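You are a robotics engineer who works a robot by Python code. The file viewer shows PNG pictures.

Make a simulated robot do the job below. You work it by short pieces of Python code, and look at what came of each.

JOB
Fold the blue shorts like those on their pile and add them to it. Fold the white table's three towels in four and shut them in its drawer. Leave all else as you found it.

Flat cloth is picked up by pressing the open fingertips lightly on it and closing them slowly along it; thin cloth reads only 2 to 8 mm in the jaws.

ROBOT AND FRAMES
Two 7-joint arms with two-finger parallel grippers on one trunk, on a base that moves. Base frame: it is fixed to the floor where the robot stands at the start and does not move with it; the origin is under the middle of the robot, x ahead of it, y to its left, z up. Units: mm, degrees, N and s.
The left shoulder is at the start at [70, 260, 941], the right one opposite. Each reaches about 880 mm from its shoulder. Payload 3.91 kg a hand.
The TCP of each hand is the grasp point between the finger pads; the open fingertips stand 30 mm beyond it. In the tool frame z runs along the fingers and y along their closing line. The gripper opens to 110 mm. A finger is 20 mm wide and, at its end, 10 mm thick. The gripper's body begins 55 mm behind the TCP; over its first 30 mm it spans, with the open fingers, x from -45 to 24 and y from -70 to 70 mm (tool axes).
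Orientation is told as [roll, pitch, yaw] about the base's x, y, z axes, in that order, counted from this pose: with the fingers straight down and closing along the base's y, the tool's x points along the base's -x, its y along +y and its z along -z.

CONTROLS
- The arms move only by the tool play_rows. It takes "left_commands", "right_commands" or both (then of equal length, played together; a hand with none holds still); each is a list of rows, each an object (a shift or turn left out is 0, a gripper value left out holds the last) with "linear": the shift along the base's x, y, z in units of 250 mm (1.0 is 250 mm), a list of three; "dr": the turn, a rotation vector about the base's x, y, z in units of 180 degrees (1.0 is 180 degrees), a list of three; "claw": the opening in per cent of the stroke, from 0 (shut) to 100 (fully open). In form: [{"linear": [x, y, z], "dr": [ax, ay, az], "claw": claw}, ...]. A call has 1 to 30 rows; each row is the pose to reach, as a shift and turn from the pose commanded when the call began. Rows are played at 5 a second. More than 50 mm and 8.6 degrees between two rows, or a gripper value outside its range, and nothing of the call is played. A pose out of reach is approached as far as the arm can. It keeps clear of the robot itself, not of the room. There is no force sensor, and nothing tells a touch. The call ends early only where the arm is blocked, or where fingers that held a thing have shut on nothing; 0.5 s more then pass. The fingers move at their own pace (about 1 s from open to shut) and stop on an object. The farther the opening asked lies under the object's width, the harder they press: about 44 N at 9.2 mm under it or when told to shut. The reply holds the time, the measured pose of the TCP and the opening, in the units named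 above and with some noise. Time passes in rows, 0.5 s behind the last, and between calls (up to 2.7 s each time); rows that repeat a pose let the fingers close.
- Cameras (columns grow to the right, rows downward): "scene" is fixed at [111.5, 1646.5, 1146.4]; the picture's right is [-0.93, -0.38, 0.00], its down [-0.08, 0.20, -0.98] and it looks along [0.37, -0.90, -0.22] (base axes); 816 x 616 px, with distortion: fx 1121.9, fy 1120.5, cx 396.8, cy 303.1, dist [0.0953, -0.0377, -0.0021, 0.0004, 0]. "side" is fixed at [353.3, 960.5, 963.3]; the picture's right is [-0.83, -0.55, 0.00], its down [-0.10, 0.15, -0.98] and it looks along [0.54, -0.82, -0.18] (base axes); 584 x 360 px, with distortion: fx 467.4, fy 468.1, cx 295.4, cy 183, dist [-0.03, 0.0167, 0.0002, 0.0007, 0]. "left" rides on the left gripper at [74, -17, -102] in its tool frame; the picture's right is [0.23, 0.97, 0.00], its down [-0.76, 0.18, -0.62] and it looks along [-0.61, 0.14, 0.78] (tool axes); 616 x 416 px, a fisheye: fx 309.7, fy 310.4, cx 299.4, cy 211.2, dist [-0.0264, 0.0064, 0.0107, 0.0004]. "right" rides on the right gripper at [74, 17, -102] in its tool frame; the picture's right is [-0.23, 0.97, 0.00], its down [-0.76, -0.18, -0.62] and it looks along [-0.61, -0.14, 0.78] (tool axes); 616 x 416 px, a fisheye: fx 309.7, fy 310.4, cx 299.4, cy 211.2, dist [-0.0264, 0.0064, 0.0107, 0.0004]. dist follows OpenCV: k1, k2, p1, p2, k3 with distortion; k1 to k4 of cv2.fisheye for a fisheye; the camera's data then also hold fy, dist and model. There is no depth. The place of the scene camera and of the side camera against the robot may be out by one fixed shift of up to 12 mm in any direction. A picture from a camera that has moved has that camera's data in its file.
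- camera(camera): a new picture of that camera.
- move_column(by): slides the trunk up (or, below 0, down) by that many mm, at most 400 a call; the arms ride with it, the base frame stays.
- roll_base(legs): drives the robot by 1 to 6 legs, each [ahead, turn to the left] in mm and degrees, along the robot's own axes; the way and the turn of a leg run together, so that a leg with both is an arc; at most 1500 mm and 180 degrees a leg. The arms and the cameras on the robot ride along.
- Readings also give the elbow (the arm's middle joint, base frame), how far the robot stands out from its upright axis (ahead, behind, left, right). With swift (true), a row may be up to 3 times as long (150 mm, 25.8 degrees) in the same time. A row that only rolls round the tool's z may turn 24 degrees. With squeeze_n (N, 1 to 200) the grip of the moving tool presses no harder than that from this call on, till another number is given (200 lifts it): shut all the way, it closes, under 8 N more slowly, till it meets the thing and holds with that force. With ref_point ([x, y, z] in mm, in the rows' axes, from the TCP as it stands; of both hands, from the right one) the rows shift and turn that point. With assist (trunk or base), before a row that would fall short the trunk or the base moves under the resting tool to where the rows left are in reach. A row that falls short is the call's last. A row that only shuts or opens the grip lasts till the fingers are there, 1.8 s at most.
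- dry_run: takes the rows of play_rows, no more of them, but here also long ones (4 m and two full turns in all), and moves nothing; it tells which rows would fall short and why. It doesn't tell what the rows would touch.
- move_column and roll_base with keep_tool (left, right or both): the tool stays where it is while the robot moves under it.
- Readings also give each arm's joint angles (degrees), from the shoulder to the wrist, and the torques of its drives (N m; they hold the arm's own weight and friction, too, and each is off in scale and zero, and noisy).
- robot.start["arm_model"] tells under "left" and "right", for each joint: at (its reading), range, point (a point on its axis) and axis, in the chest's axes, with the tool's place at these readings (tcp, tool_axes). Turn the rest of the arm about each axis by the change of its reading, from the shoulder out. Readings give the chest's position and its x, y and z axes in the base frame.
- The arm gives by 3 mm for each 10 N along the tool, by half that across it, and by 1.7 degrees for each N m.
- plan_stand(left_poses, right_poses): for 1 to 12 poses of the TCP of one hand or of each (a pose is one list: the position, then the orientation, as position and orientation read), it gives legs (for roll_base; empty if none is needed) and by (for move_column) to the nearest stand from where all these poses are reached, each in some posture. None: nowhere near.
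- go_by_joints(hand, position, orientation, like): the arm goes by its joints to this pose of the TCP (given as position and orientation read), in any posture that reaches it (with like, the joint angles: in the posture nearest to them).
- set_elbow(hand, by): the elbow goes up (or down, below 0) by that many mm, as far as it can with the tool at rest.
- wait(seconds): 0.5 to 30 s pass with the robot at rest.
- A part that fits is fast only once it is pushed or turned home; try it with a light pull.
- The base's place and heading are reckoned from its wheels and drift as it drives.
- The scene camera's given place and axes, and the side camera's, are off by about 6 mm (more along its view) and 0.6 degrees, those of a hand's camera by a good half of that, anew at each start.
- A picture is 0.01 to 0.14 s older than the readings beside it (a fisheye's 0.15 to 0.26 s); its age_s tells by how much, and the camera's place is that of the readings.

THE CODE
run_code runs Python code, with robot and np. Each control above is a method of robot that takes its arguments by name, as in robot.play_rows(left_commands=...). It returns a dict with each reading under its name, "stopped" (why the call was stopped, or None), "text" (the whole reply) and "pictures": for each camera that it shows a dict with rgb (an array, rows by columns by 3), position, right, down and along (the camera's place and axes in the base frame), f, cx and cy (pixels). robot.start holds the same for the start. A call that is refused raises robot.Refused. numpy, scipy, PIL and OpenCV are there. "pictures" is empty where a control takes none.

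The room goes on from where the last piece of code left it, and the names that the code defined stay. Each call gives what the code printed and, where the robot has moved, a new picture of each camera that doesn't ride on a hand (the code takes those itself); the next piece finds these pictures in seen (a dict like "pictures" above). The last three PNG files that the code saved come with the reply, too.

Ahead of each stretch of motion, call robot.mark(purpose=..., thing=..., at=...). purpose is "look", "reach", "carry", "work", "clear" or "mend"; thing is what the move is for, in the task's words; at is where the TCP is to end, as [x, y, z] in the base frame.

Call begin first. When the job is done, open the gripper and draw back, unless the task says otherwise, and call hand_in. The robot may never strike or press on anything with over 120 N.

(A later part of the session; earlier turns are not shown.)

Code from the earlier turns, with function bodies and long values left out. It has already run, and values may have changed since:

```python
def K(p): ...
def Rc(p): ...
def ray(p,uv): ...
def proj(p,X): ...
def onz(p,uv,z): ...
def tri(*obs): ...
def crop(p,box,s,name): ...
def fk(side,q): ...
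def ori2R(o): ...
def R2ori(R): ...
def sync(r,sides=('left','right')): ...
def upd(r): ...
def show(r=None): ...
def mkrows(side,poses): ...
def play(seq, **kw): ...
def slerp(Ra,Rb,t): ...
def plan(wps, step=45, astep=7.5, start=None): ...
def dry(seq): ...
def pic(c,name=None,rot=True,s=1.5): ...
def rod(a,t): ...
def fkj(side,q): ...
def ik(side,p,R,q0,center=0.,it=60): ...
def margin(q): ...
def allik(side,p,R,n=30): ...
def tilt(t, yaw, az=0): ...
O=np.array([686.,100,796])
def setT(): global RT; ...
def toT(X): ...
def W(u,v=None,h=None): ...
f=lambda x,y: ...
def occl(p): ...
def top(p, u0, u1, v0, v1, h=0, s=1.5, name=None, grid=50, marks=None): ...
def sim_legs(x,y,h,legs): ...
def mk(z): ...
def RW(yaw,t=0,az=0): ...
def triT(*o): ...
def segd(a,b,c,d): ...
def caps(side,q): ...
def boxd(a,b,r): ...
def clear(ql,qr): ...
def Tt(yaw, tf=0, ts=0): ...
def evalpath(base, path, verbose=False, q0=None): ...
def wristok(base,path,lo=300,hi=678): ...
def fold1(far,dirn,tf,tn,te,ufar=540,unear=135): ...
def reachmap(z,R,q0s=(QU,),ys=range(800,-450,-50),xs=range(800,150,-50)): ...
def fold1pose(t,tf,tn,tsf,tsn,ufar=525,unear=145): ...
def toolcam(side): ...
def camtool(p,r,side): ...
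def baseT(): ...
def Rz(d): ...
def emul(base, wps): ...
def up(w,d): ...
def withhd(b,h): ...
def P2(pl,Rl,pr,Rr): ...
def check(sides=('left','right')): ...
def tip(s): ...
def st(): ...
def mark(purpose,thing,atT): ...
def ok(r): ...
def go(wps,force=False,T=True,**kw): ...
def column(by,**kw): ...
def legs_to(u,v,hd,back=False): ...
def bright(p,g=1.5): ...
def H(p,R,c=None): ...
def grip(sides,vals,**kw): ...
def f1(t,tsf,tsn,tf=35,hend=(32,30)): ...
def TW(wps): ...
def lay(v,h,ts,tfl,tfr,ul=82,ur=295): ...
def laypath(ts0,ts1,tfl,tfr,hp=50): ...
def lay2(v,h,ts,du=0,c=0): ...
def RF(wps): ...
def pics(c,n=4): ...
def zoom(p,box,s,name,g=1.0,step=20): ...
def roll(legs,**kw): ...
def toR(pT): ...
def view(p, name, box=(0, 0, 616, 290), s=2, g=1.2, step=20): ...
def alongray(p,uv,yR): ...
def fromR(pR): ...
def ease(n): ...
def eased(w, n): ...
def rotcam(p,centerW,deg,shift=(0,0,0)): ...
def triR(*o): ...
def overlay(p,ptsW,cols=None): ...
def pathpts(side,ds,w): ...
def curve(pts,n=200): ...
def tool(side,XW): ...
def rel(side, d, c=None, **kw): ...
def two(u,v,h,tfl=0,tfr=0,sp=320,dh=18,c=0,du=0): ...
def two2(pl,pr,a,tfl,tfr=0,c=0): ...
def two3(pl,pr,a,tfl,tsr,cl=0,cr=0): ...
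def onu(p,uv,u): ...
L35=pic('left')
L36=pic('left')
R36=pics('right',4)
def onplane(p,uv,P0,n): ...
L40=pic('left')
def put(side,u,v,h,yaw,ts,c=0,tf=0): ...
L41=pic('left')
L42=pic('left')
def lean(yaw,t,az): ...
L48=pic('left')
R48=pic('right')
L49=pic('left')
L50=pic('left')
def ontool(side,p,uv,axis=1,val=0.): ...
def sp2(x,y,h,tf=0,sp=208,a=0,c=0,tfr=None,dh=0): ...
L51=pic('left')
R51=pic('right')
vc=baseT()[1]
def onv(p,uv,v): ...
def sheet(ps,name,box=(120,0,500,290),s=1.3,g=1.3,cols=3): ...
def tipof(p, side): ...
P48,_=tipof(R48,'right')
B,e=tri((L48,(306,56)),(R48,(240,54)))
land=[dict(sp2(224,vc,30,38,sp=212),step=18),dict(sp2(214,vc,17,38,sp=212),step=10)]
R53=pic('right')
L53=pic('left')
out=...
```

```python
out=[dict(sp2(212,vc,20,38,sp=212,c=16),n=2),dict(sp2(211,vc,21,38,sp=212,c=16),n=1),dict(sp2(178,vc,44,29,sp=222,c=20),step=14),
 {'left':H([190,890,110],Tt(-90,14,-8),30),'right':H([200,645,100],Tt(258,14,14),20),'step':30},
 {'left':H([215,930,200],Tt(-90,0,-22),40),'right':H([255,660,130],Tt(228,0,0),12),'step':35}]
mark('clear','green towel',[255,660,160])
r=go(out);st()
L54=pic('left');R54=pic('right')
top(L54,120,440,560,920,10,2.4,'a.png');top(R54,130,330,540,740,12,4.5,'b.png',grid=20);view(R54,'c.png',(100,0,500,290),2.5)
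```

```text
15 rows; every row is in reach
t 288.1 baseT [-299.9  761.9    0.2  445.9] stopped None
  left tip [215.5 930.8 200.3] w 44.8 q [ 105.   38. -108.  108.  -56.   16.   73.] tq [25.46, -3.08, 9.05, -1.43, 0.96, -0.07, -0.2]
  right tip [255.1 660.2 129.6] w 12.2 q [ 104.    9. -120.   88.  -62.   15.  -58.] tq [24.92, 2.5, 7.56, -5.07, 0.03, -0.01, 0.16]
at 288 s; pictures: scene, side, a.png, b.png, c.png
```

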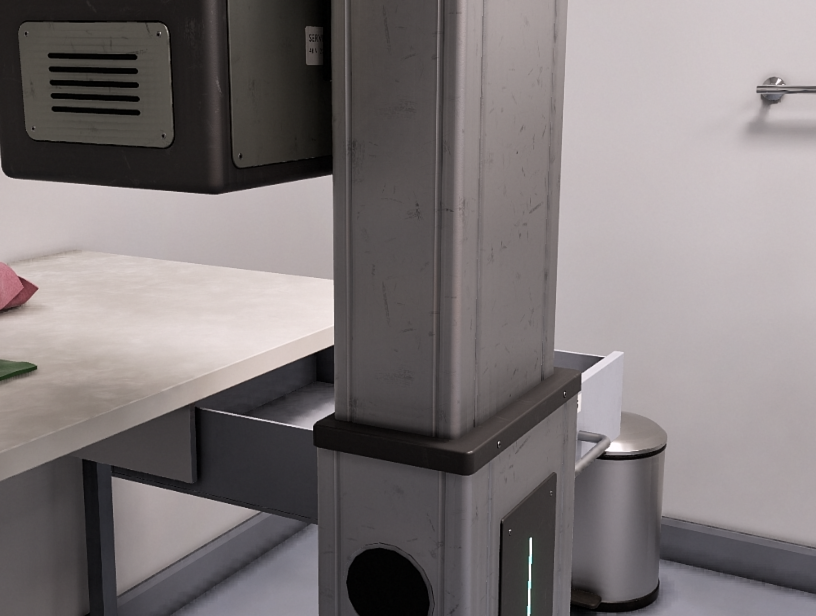

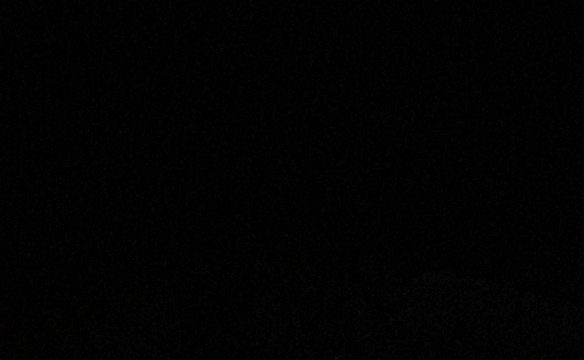

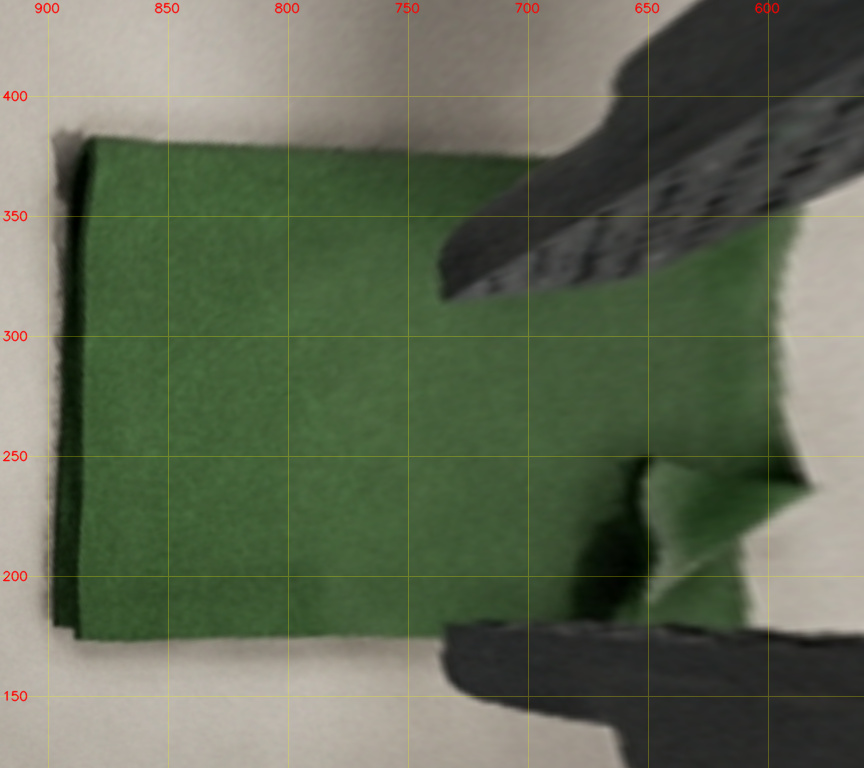

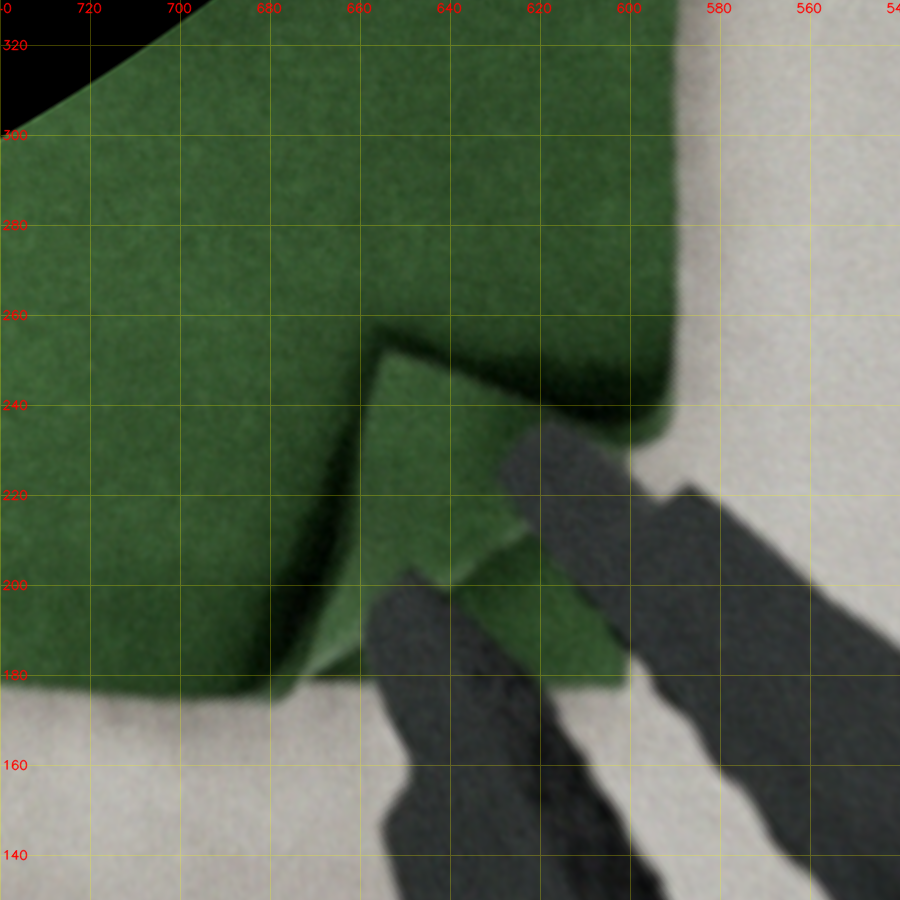

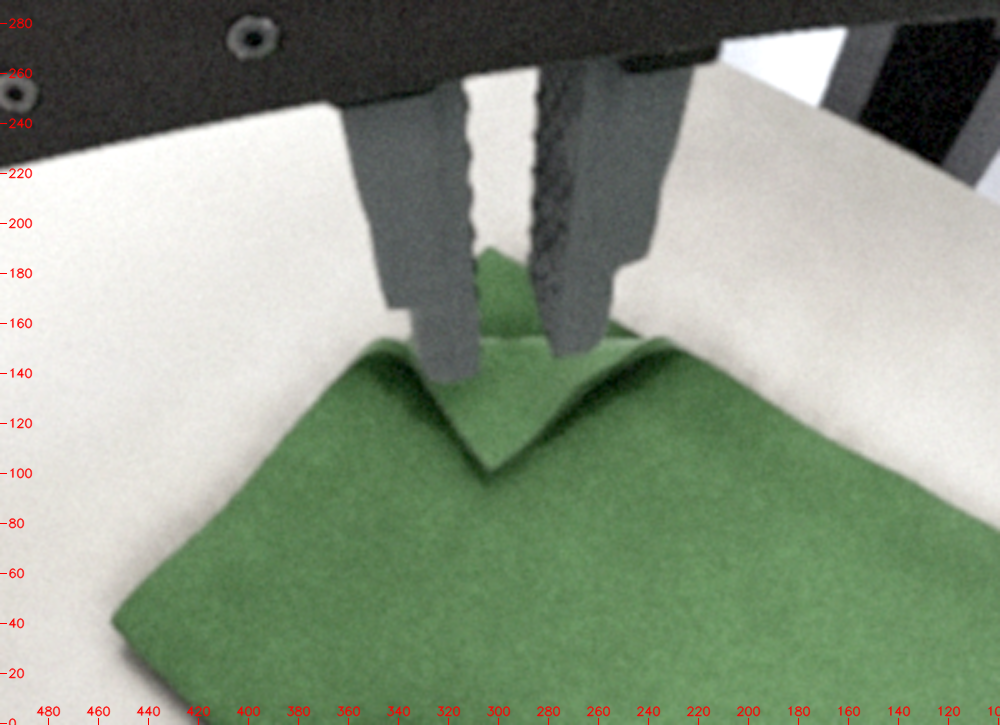

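```python
Rs=Tt(222,0,0)
sw=[{'right':H([275,673,40],Rs,12),'step':35},{'right':H([272,671,11],Rs,12),'step':15},{'right':H([176,591,10.5],Rs,12),'step':14},{'right':H([160,578,14],Rs,12),'step':14},
    {'right':H([175,600,70],Tt(214),25),'step':35},{'right':H([278,742,120],Tt(180),64),'step':40}]
mark('mend','green towel',[160,578,44])
r=go(sw);st()
L55=pic('left');R55=pic('right')
top(R55,120,440,560,920,9,2.4,'a.png');view(R55,'b.png',(0,0,616,290),1.8);view(L55,'c.png',(100,0,500,290),2.5)
```

```text
23 rows; every row is in reach
t 293.9 baseT [-300.   761.1    0.2  446.2] stopped None
  left tip [214.8 929.8 200. ] w 44.8 q [ 105.   38. -108.  108.  -56.   16.   73.] tq [25.23, -2.48, 9.11, -1.78, 1.01, -0.06, -0.31]
  right tip [278.8 742.  119.1] w 70.2 q [  97.   -4. -112.   67.  -72.   15.  -18.] tq [25.94, 2.17, 6.99, -5.2, 0.03, 0.02, 0.18]
at 294 s; pictures: scene, side, a.png, b.png, c.png
```

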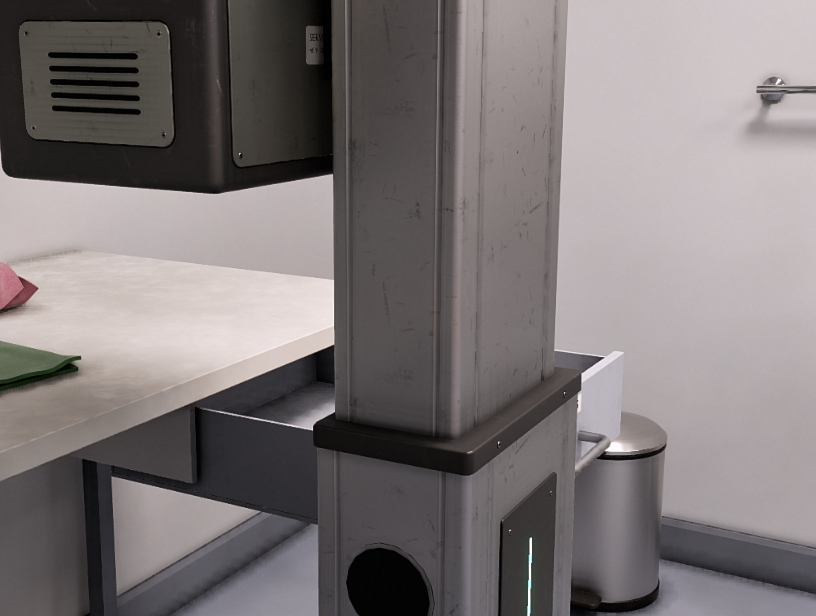

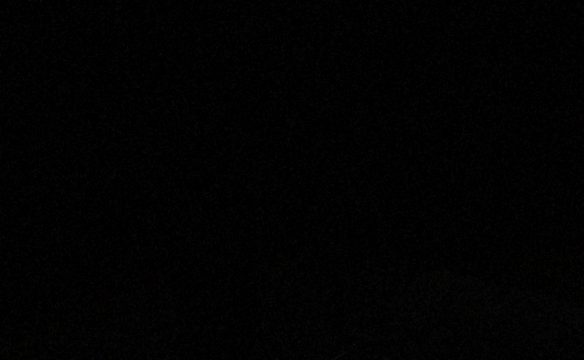

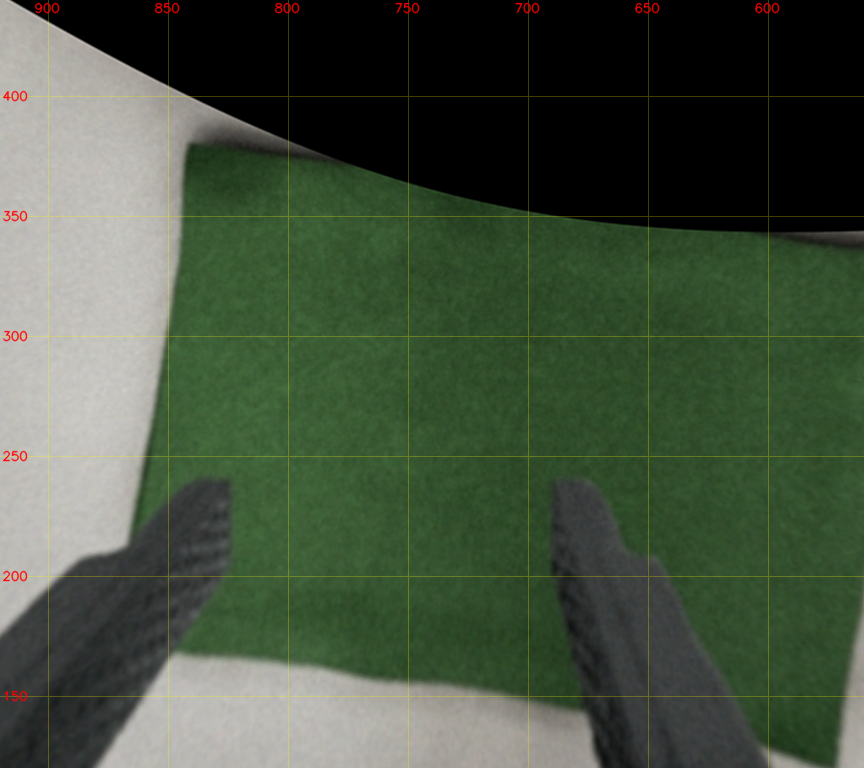

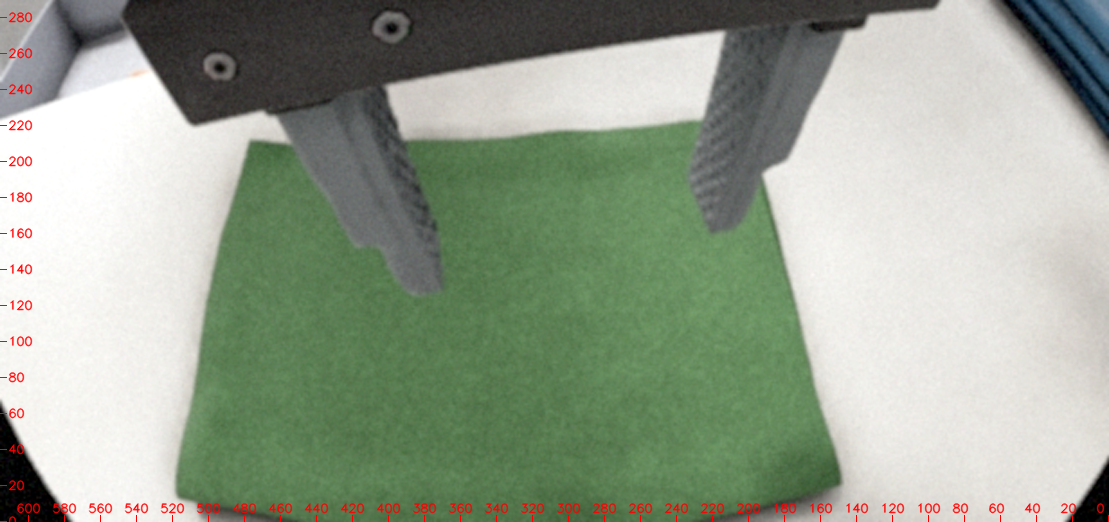

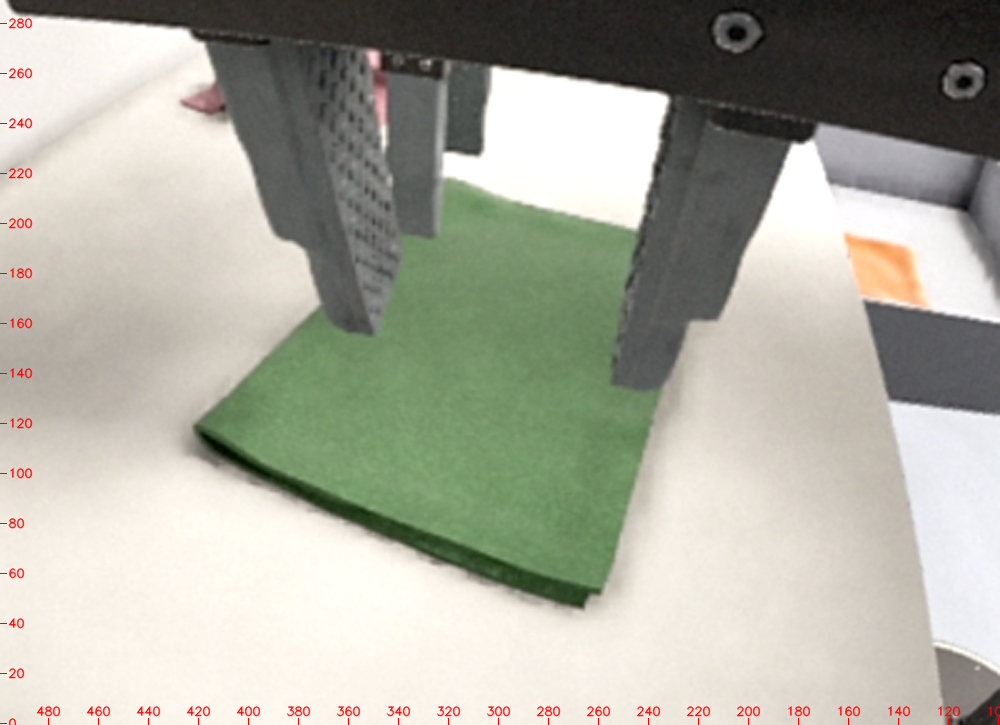

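```python
top(R55,80,420,500,900,9,2.4,'a.png');top(L55,80,420,500,900,9,2.4,'b.png')
print(toT(onz(R55,[[477,211],[517,14],[150,21]],O[2]+10)).round(0))
print(toT(onz(L55,[[420,118],[259,52],[265,48]],O[2]+9)).round(0))
zoom(seen['scene'],(0,330,120,410),6,'c.png',1.3)
```

```text
[[120. 572.  10.]
 [332. 539.  10.]
 [379. 839.  10.]]
[[373. 834.   9.]
 [168. 867.   9.]
 [174. 873.   9.]]
at 294 s; pictures: a.png, b.png, c.png
```

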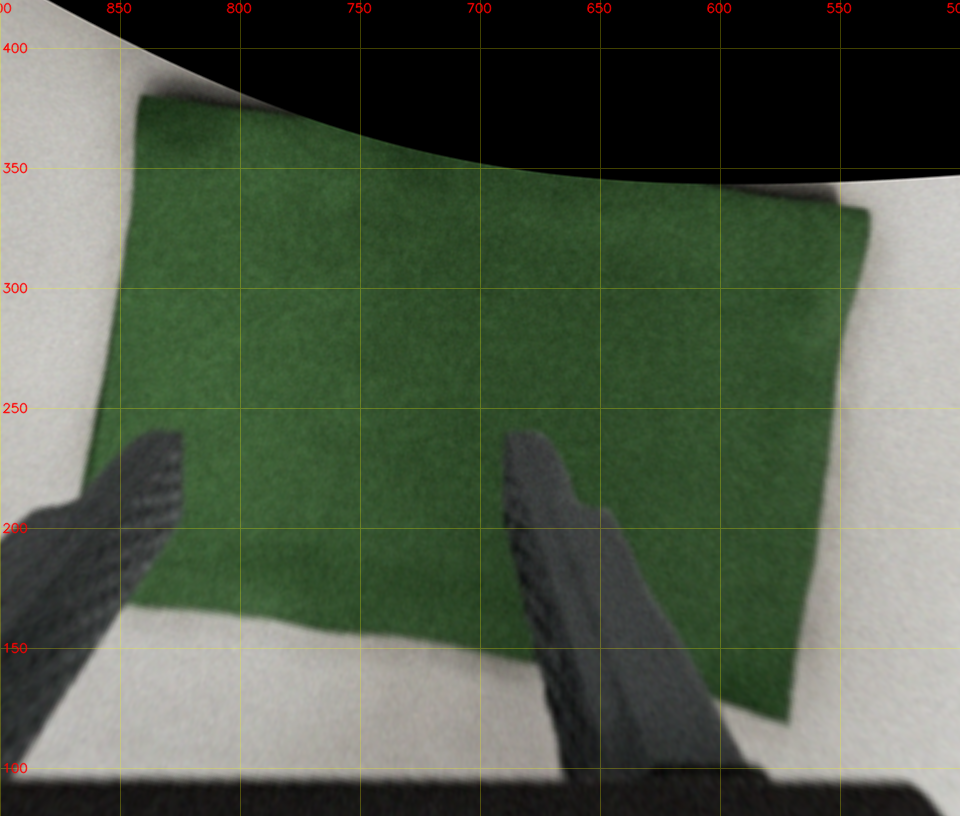

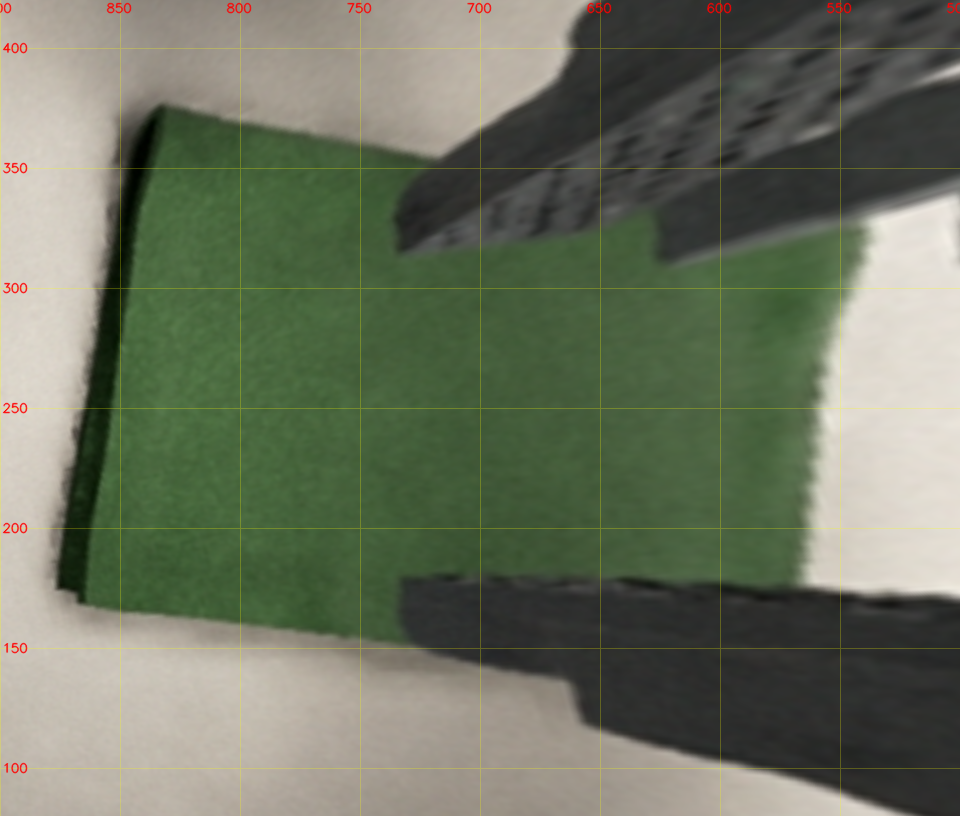

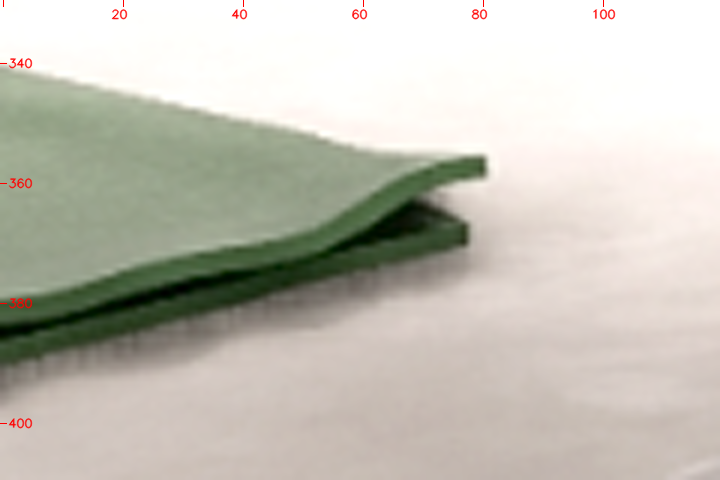

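```python
Rm=Tt(171.5)
lv=RF([{'left':H([480,235,330],Tt(-90,0,-55),45)}])[0]['left']
print(lv[0])
a=[{'right':H([253,707,40],Rm,64),'left':H([200,965,270],Tt(-90,0,-40),45),'step':30},{'right':H([252,706,12],Rm,64),'left':lv,'step':30},{'right':H([252,706,4],Rm,64),'n':2}]
mark('reach','green towel',[252,706,34])
r=go(a);st()
cl=[{'right':(None,None,c)} for c in (50,36,22,10,0)]
r=go(cl);st()
R56=pic('right');L56=pic('left');view(R56,'a.png',(100,0,500,290),2.5);view(L56,'b.png',(100,0,500,290),2.5)
```

```text
[ 179.  1022.4  347.2]
9 rows; every row is in reach
t 296.6 baseT [-301.1  761.3    0.2  445.5] stopped None
  left tip [180.5 998.4 329.3] w 49.8 q [106.  66. -99. 111. -44.  41.  67.] tq [18.65, -5.97, 9.67, -1.04, 1.8, 0.27, -0.35]
  right tip [252.4 706.5   6.8] w 70.1 q [  86.    1. -116.   71.  -64.    4.  -10.] tq [21.79, 0.59, 6.0, -3.51, 0.37, 0.11, 0.1]
5 rows; every row is in reach
t 304.8 baseT [-300.9  761.6    0.2  445.5] stopped None
  left tip [180.5 998.5 329.3] w 49.8 q [106.  66. -99. 111. -44.  41.  67.] tq [19.0, -5.25, 10.1, -0.78, 1.83, 0.1, -0.22]
  right tip [252.6 707.    6.9] w 8.4 q [  86.    2. -116.   71.  -64.    4.  -10.] tq [21.74, 1.26, 5.59, -3.98, -0.11, 0.05, 0.15]
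at 305 s; pictures: scene, side, a.png, b.png
```

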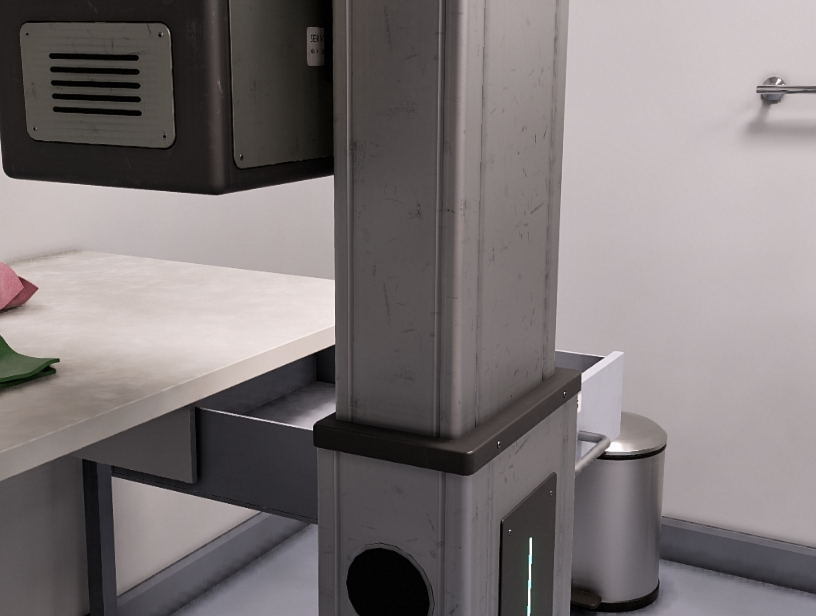

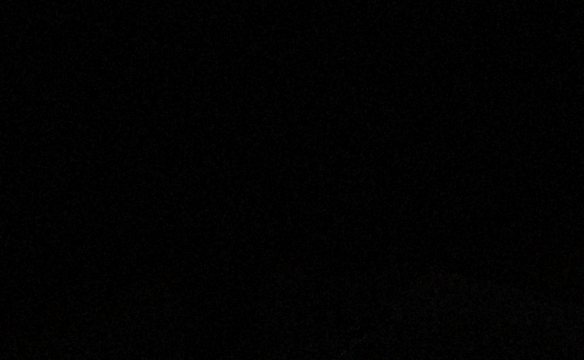

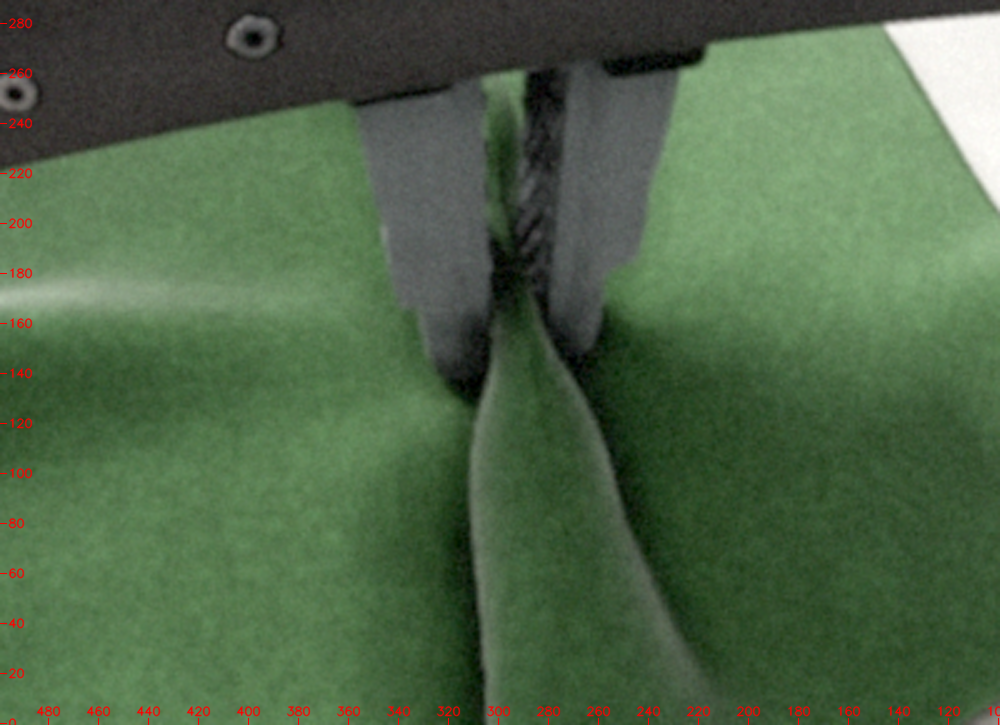

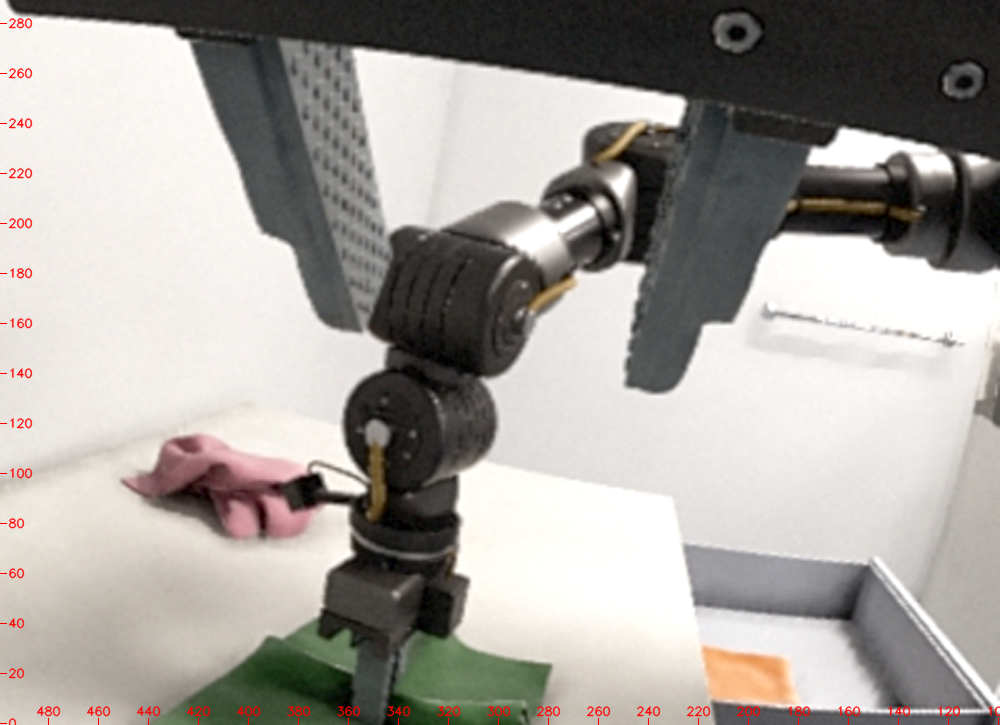

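```python
B2=(-169,732,-25,446)
lift=[{'right':H([250,704,60],Rm,0),'step':18},{'right':H([235,680,215],Tt(180),0),'step':30}]
for ts in (0,):
  wp=RF([{'right':H([535,-81,215],Tt(180),0)}])
  dr=[{'right':H([60,380,215],Tt(180),0)},{'right':H([-160,135,150],Tt(180),0)},{'right':H([-160,120,0],Tt(180),0)},{'right':H([-160,235,-114],Tt(180),0)},{'right':H([-160,290,-110],Tt(180),26)},{'right':H([-150,300,100],Tt(200),30)}]
  seq=plan(TW(lift+wp)+emul(B2,dr),step=100,astep=20);print(len(seq['right']))
  r=dry(seq);print(r['text'][:600])
top(L51,330,700,280,620,20,2.4,'a.png')
top(L56,330,700,280,620,20,2.4,'b.png')
```

```text
26
26 rows; right hand would fall short: row 15, 16, 17, 18, 19, 20, 21, 22, 25, 26 (row 15: joint 3, 4 at its end (1 is at the shoulder); short by 63.0 mm and 1.0 degrees; the last pose is in reach with the trunk moved by 100.0 mm; with assist the robot looks for a place from which the rows are in reach)
right hand would fall short: row 15, 16, 17, 18, 19, 20, 21, 22, 25, 26 (row 15: joint 3, 4 at its end (1 is at the shoulder); short by 63.0 mm and 1.0 degrees; the last pose is in reach with the trunk moved by 100.0 mm; with assist the robot looks for a place from which the rows are in reach)
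at 305 s; pictures: scene, side, a.png, b.png
```

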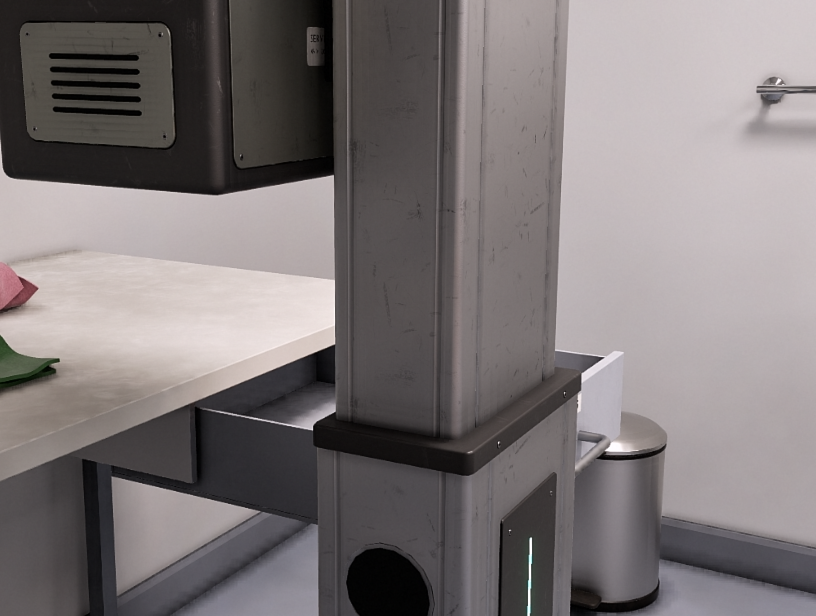

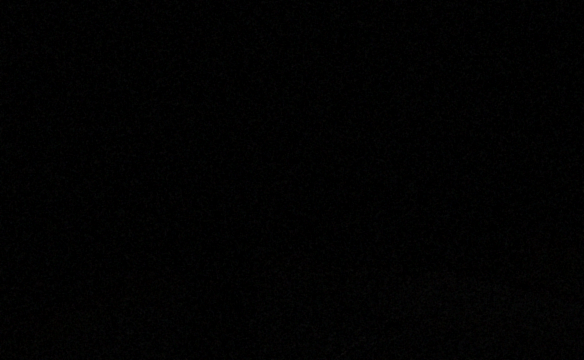

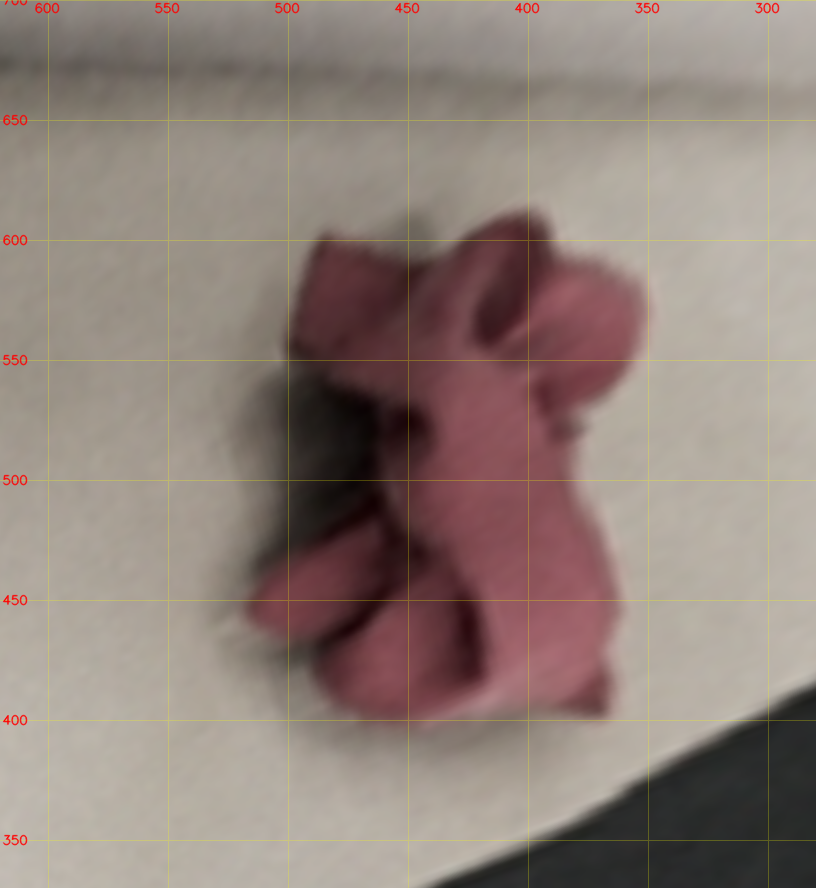

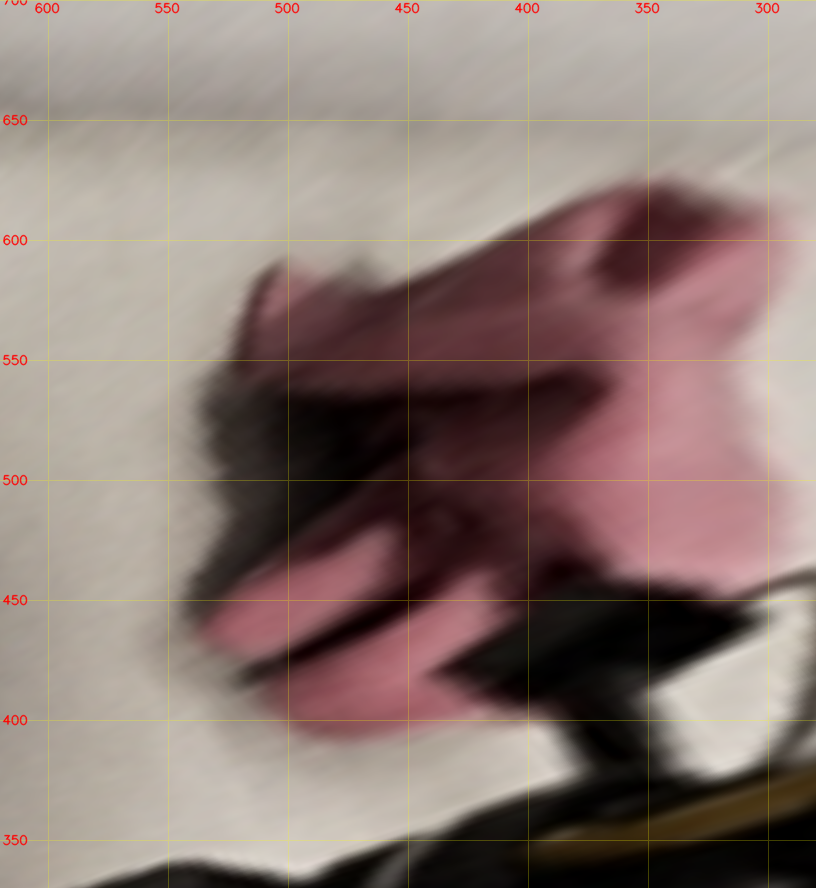

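```python
def arc(b,d,a):
    ar=np.radians(a);x=d*np.sin(ar)/ar if a else d;y=d*(1-np.cos(ar))/ar if a else 0
    p=Rz(b[2])@[x,y,0];return (b[0]+p[0],b[1]+p[1],b[2]+a,b[3])
import io,contextlib
def qdry(seq):
    with contextlib.redirect_stdout(io.StringIO()): r=dry(seq)
    return r['text']
b0=baseT()
for d,a in [(60,-30),(100,-35),(100,-45),(130,-40),(130,-50),(160,-45),(160,-55)]:
    B=arc(b0,d,a);hd=B[2]
    wp=RF([{'right':H([535,-81,215],Tt(180),0)}])
    dr=[{'right':H([-160,135,120],Tt(180),0)},{'right':H([-160,120,0],Tt(180),0)},{'right':H([-160,235,-114],Tt(180),0)},{'right':H([-160,290,-110],Tt(180),26)},{'right':H([-120,300,130],Tt(190),30)}]
    pk=[{'right':H([380,370,130],Tt(200),30)},{'right':H([410,380,3],Tt(200),30)}]
    seq=plan(TW(lift[1:]+wp)+emul(B,dr+pk),step=110,astep=20)
    print(d,a,np.round(B),len(seq['right']),qdry(seq)[:200])
```

```text
60 -30 [-244.  746.  -30.  445.] 29 right hand would fall short: row 27, 28, 29 (row 27: joint 3 at its end (1 is at the shoulder); short by 60.0 mm and 2.0 degrees; no clear posture reaches the last pose from here; it does with the bas
100 -35 [-207.  732.  -35.  445.] 28 right hand would fall short: row 21, 26, 27, 28 (row 21: joint 3, 4 at its end (1 is at the shoulder); short by 41.0 mm and 2.0 degrees; no clear posture reaches the last pose from here; it does with 
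100 -45 [-211.  725.  -45.  445.] 27 right hand would fall short: row 24, 25, 26, 27 (row 24: joint 2 at its end (1 is at the shoulder); short by 19.0 mm and 0.0 degrees; no clear posture reaches the last pose from here; with assist the 
130 -40 [-181.  718.  -40.  445.] 28 right hand would fall short: row 21, 26, 27, 28 (row 21: joint 3, 4 at its end (1 is at the shoulder); short by 52.0 mm and 2.0 degrees; no clear posture reaches the last pose from here; it does with 
130 -50 [-187.  709.  -50.  445.] 27 right hand would fall short: row 24, 25, 26, 27 (row 24: joint 2 at its end (1 is at the shoulder); short by 31.0 mm and 1.0 degrees; no clear posture reaches the last pose from here; with assist the 
160 -45 [-157.  702.  -45.  445.] 28 right hand would fall short: row 21, 22, 26, 27, 28 (row 21: joint 3, 4 at its end (1 is at the shoulder); short by 65.0 mm and 3.0 degrees; no clear posture reaches the last pose from here; with assi
160 -55 [-164.  691.  -55.  445.] 27 right hand would fall short: row 24, 25, 26, 27 (row 24: joint 2, 5 at its end (1 is at the shoulder); short by 46.0 mm and 1.0 degrees; no clear posture reaches the last pose from here; with assist t
at 305 s; pictures: scene, side
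```

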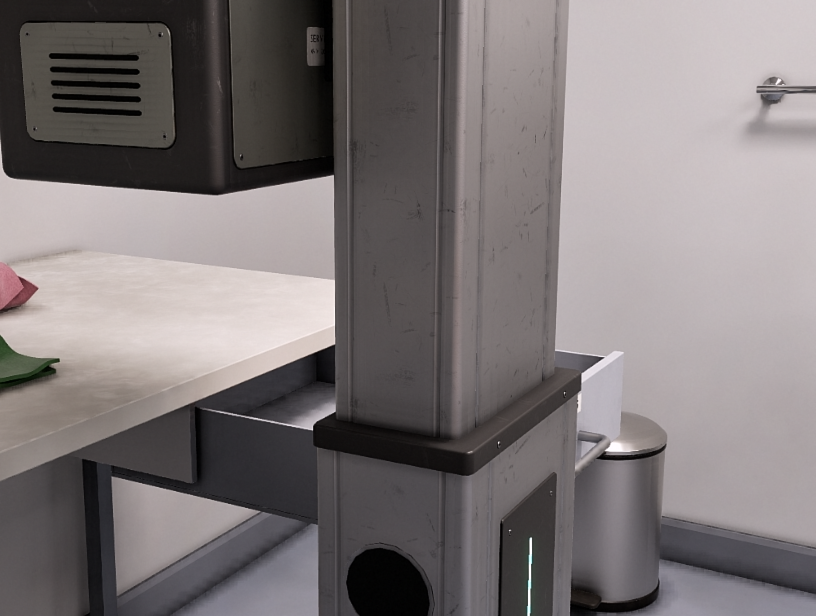

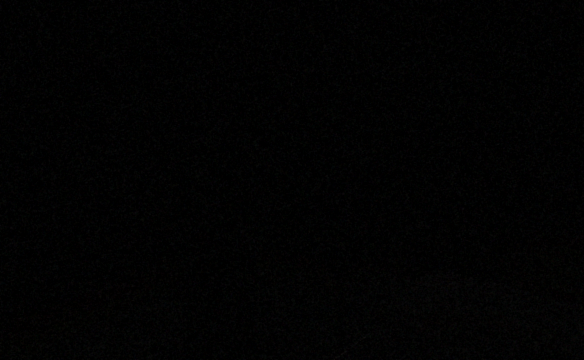

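```python
lift=[{'right':H([251,705,60],Rm,0),'step':18},{'right':H([225,660,215],Tt(182),0),'step':30}]
mark('carry','green towel',[225,660,245])
r=go(lift);st()
R57=pic('right');L57=pic('left');view(R57,'a.png',(100,0,500,290),2.5);view(L57,'b.png',(100,0,500,290),2.5)
```

```text
10 rows; every row is in reach
t 308.0 baseT [-299.8  761.4    0.2  445.3] stopped None
  left tip [181.5 998.4 328.8] w 49.8 q [106.  66. -99. 111. -44.  41.  67.] tq [20.11, -4.87, 9.84, -1.22, 1.85, 0.21, -0.29]
  right tip [224.8 660.3 214.4] w 8.0 q [ 112.   12. -113.   97.  -70.   19.   -7.] tq [24.03, 2.6, 8.24, -5.54, -0.01, 0.03, 0.05]
at 309 s; pictures: scene, side, a.png, b.png
```

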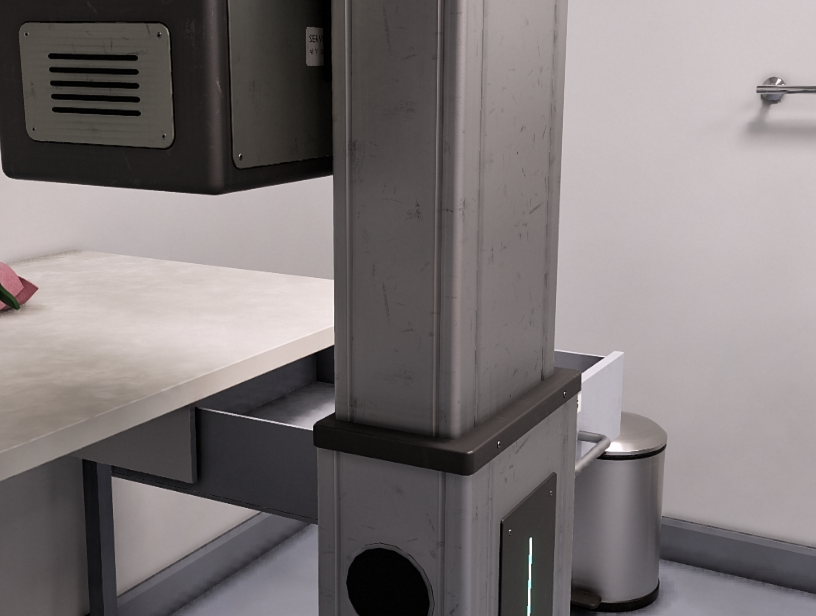

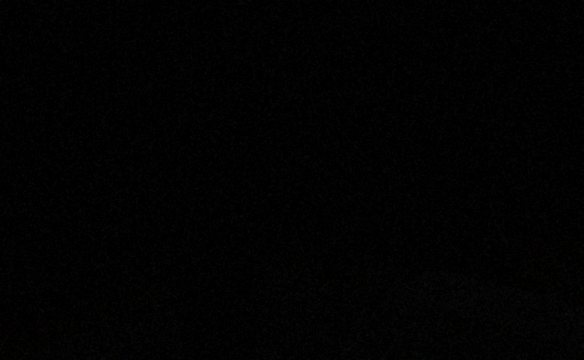

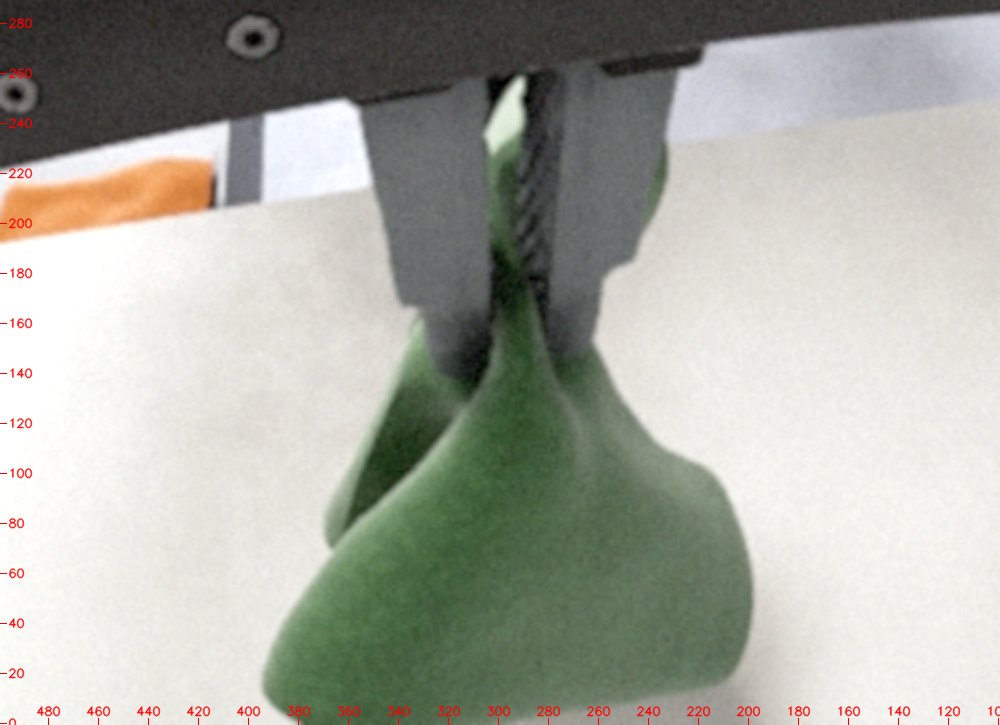

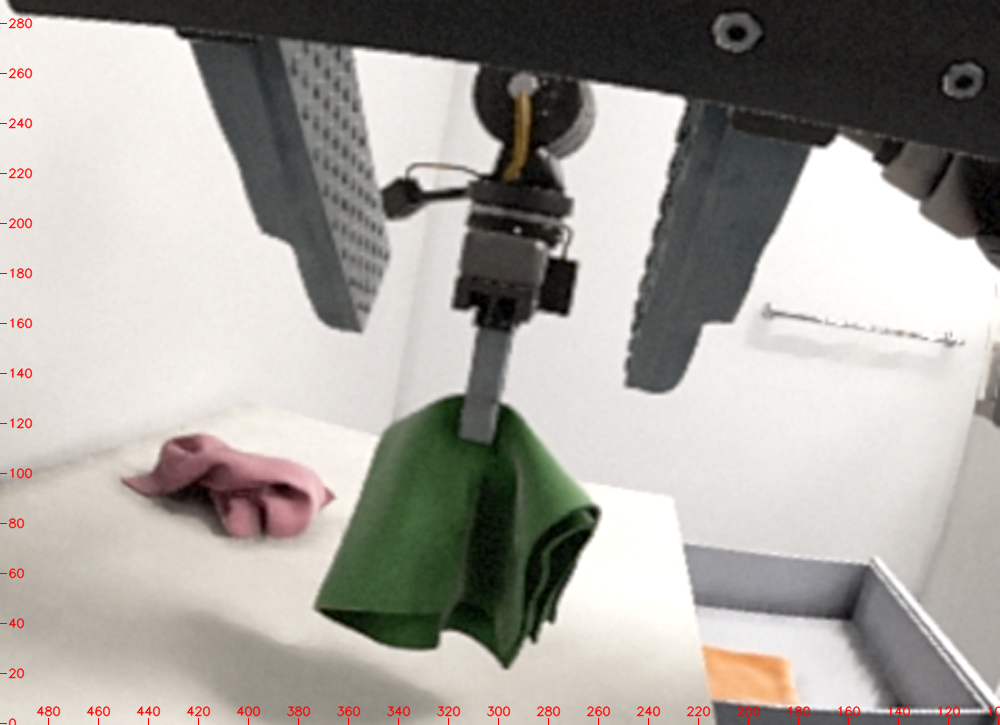

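```python
sheet([L35,L36,R36,L40,L41,L42],'a.png',(60,0,560,290),1.0,1.2,3)
R57b=pic('right');L57b=pic('left');view(R57b,'b.png',(100,0,500,290),2.5);view(L57b,'c.png',(230,0,400,150),6,1.6,step=10)
```

```text
at 310 s; pictures: a.png, b.png, c.png
```

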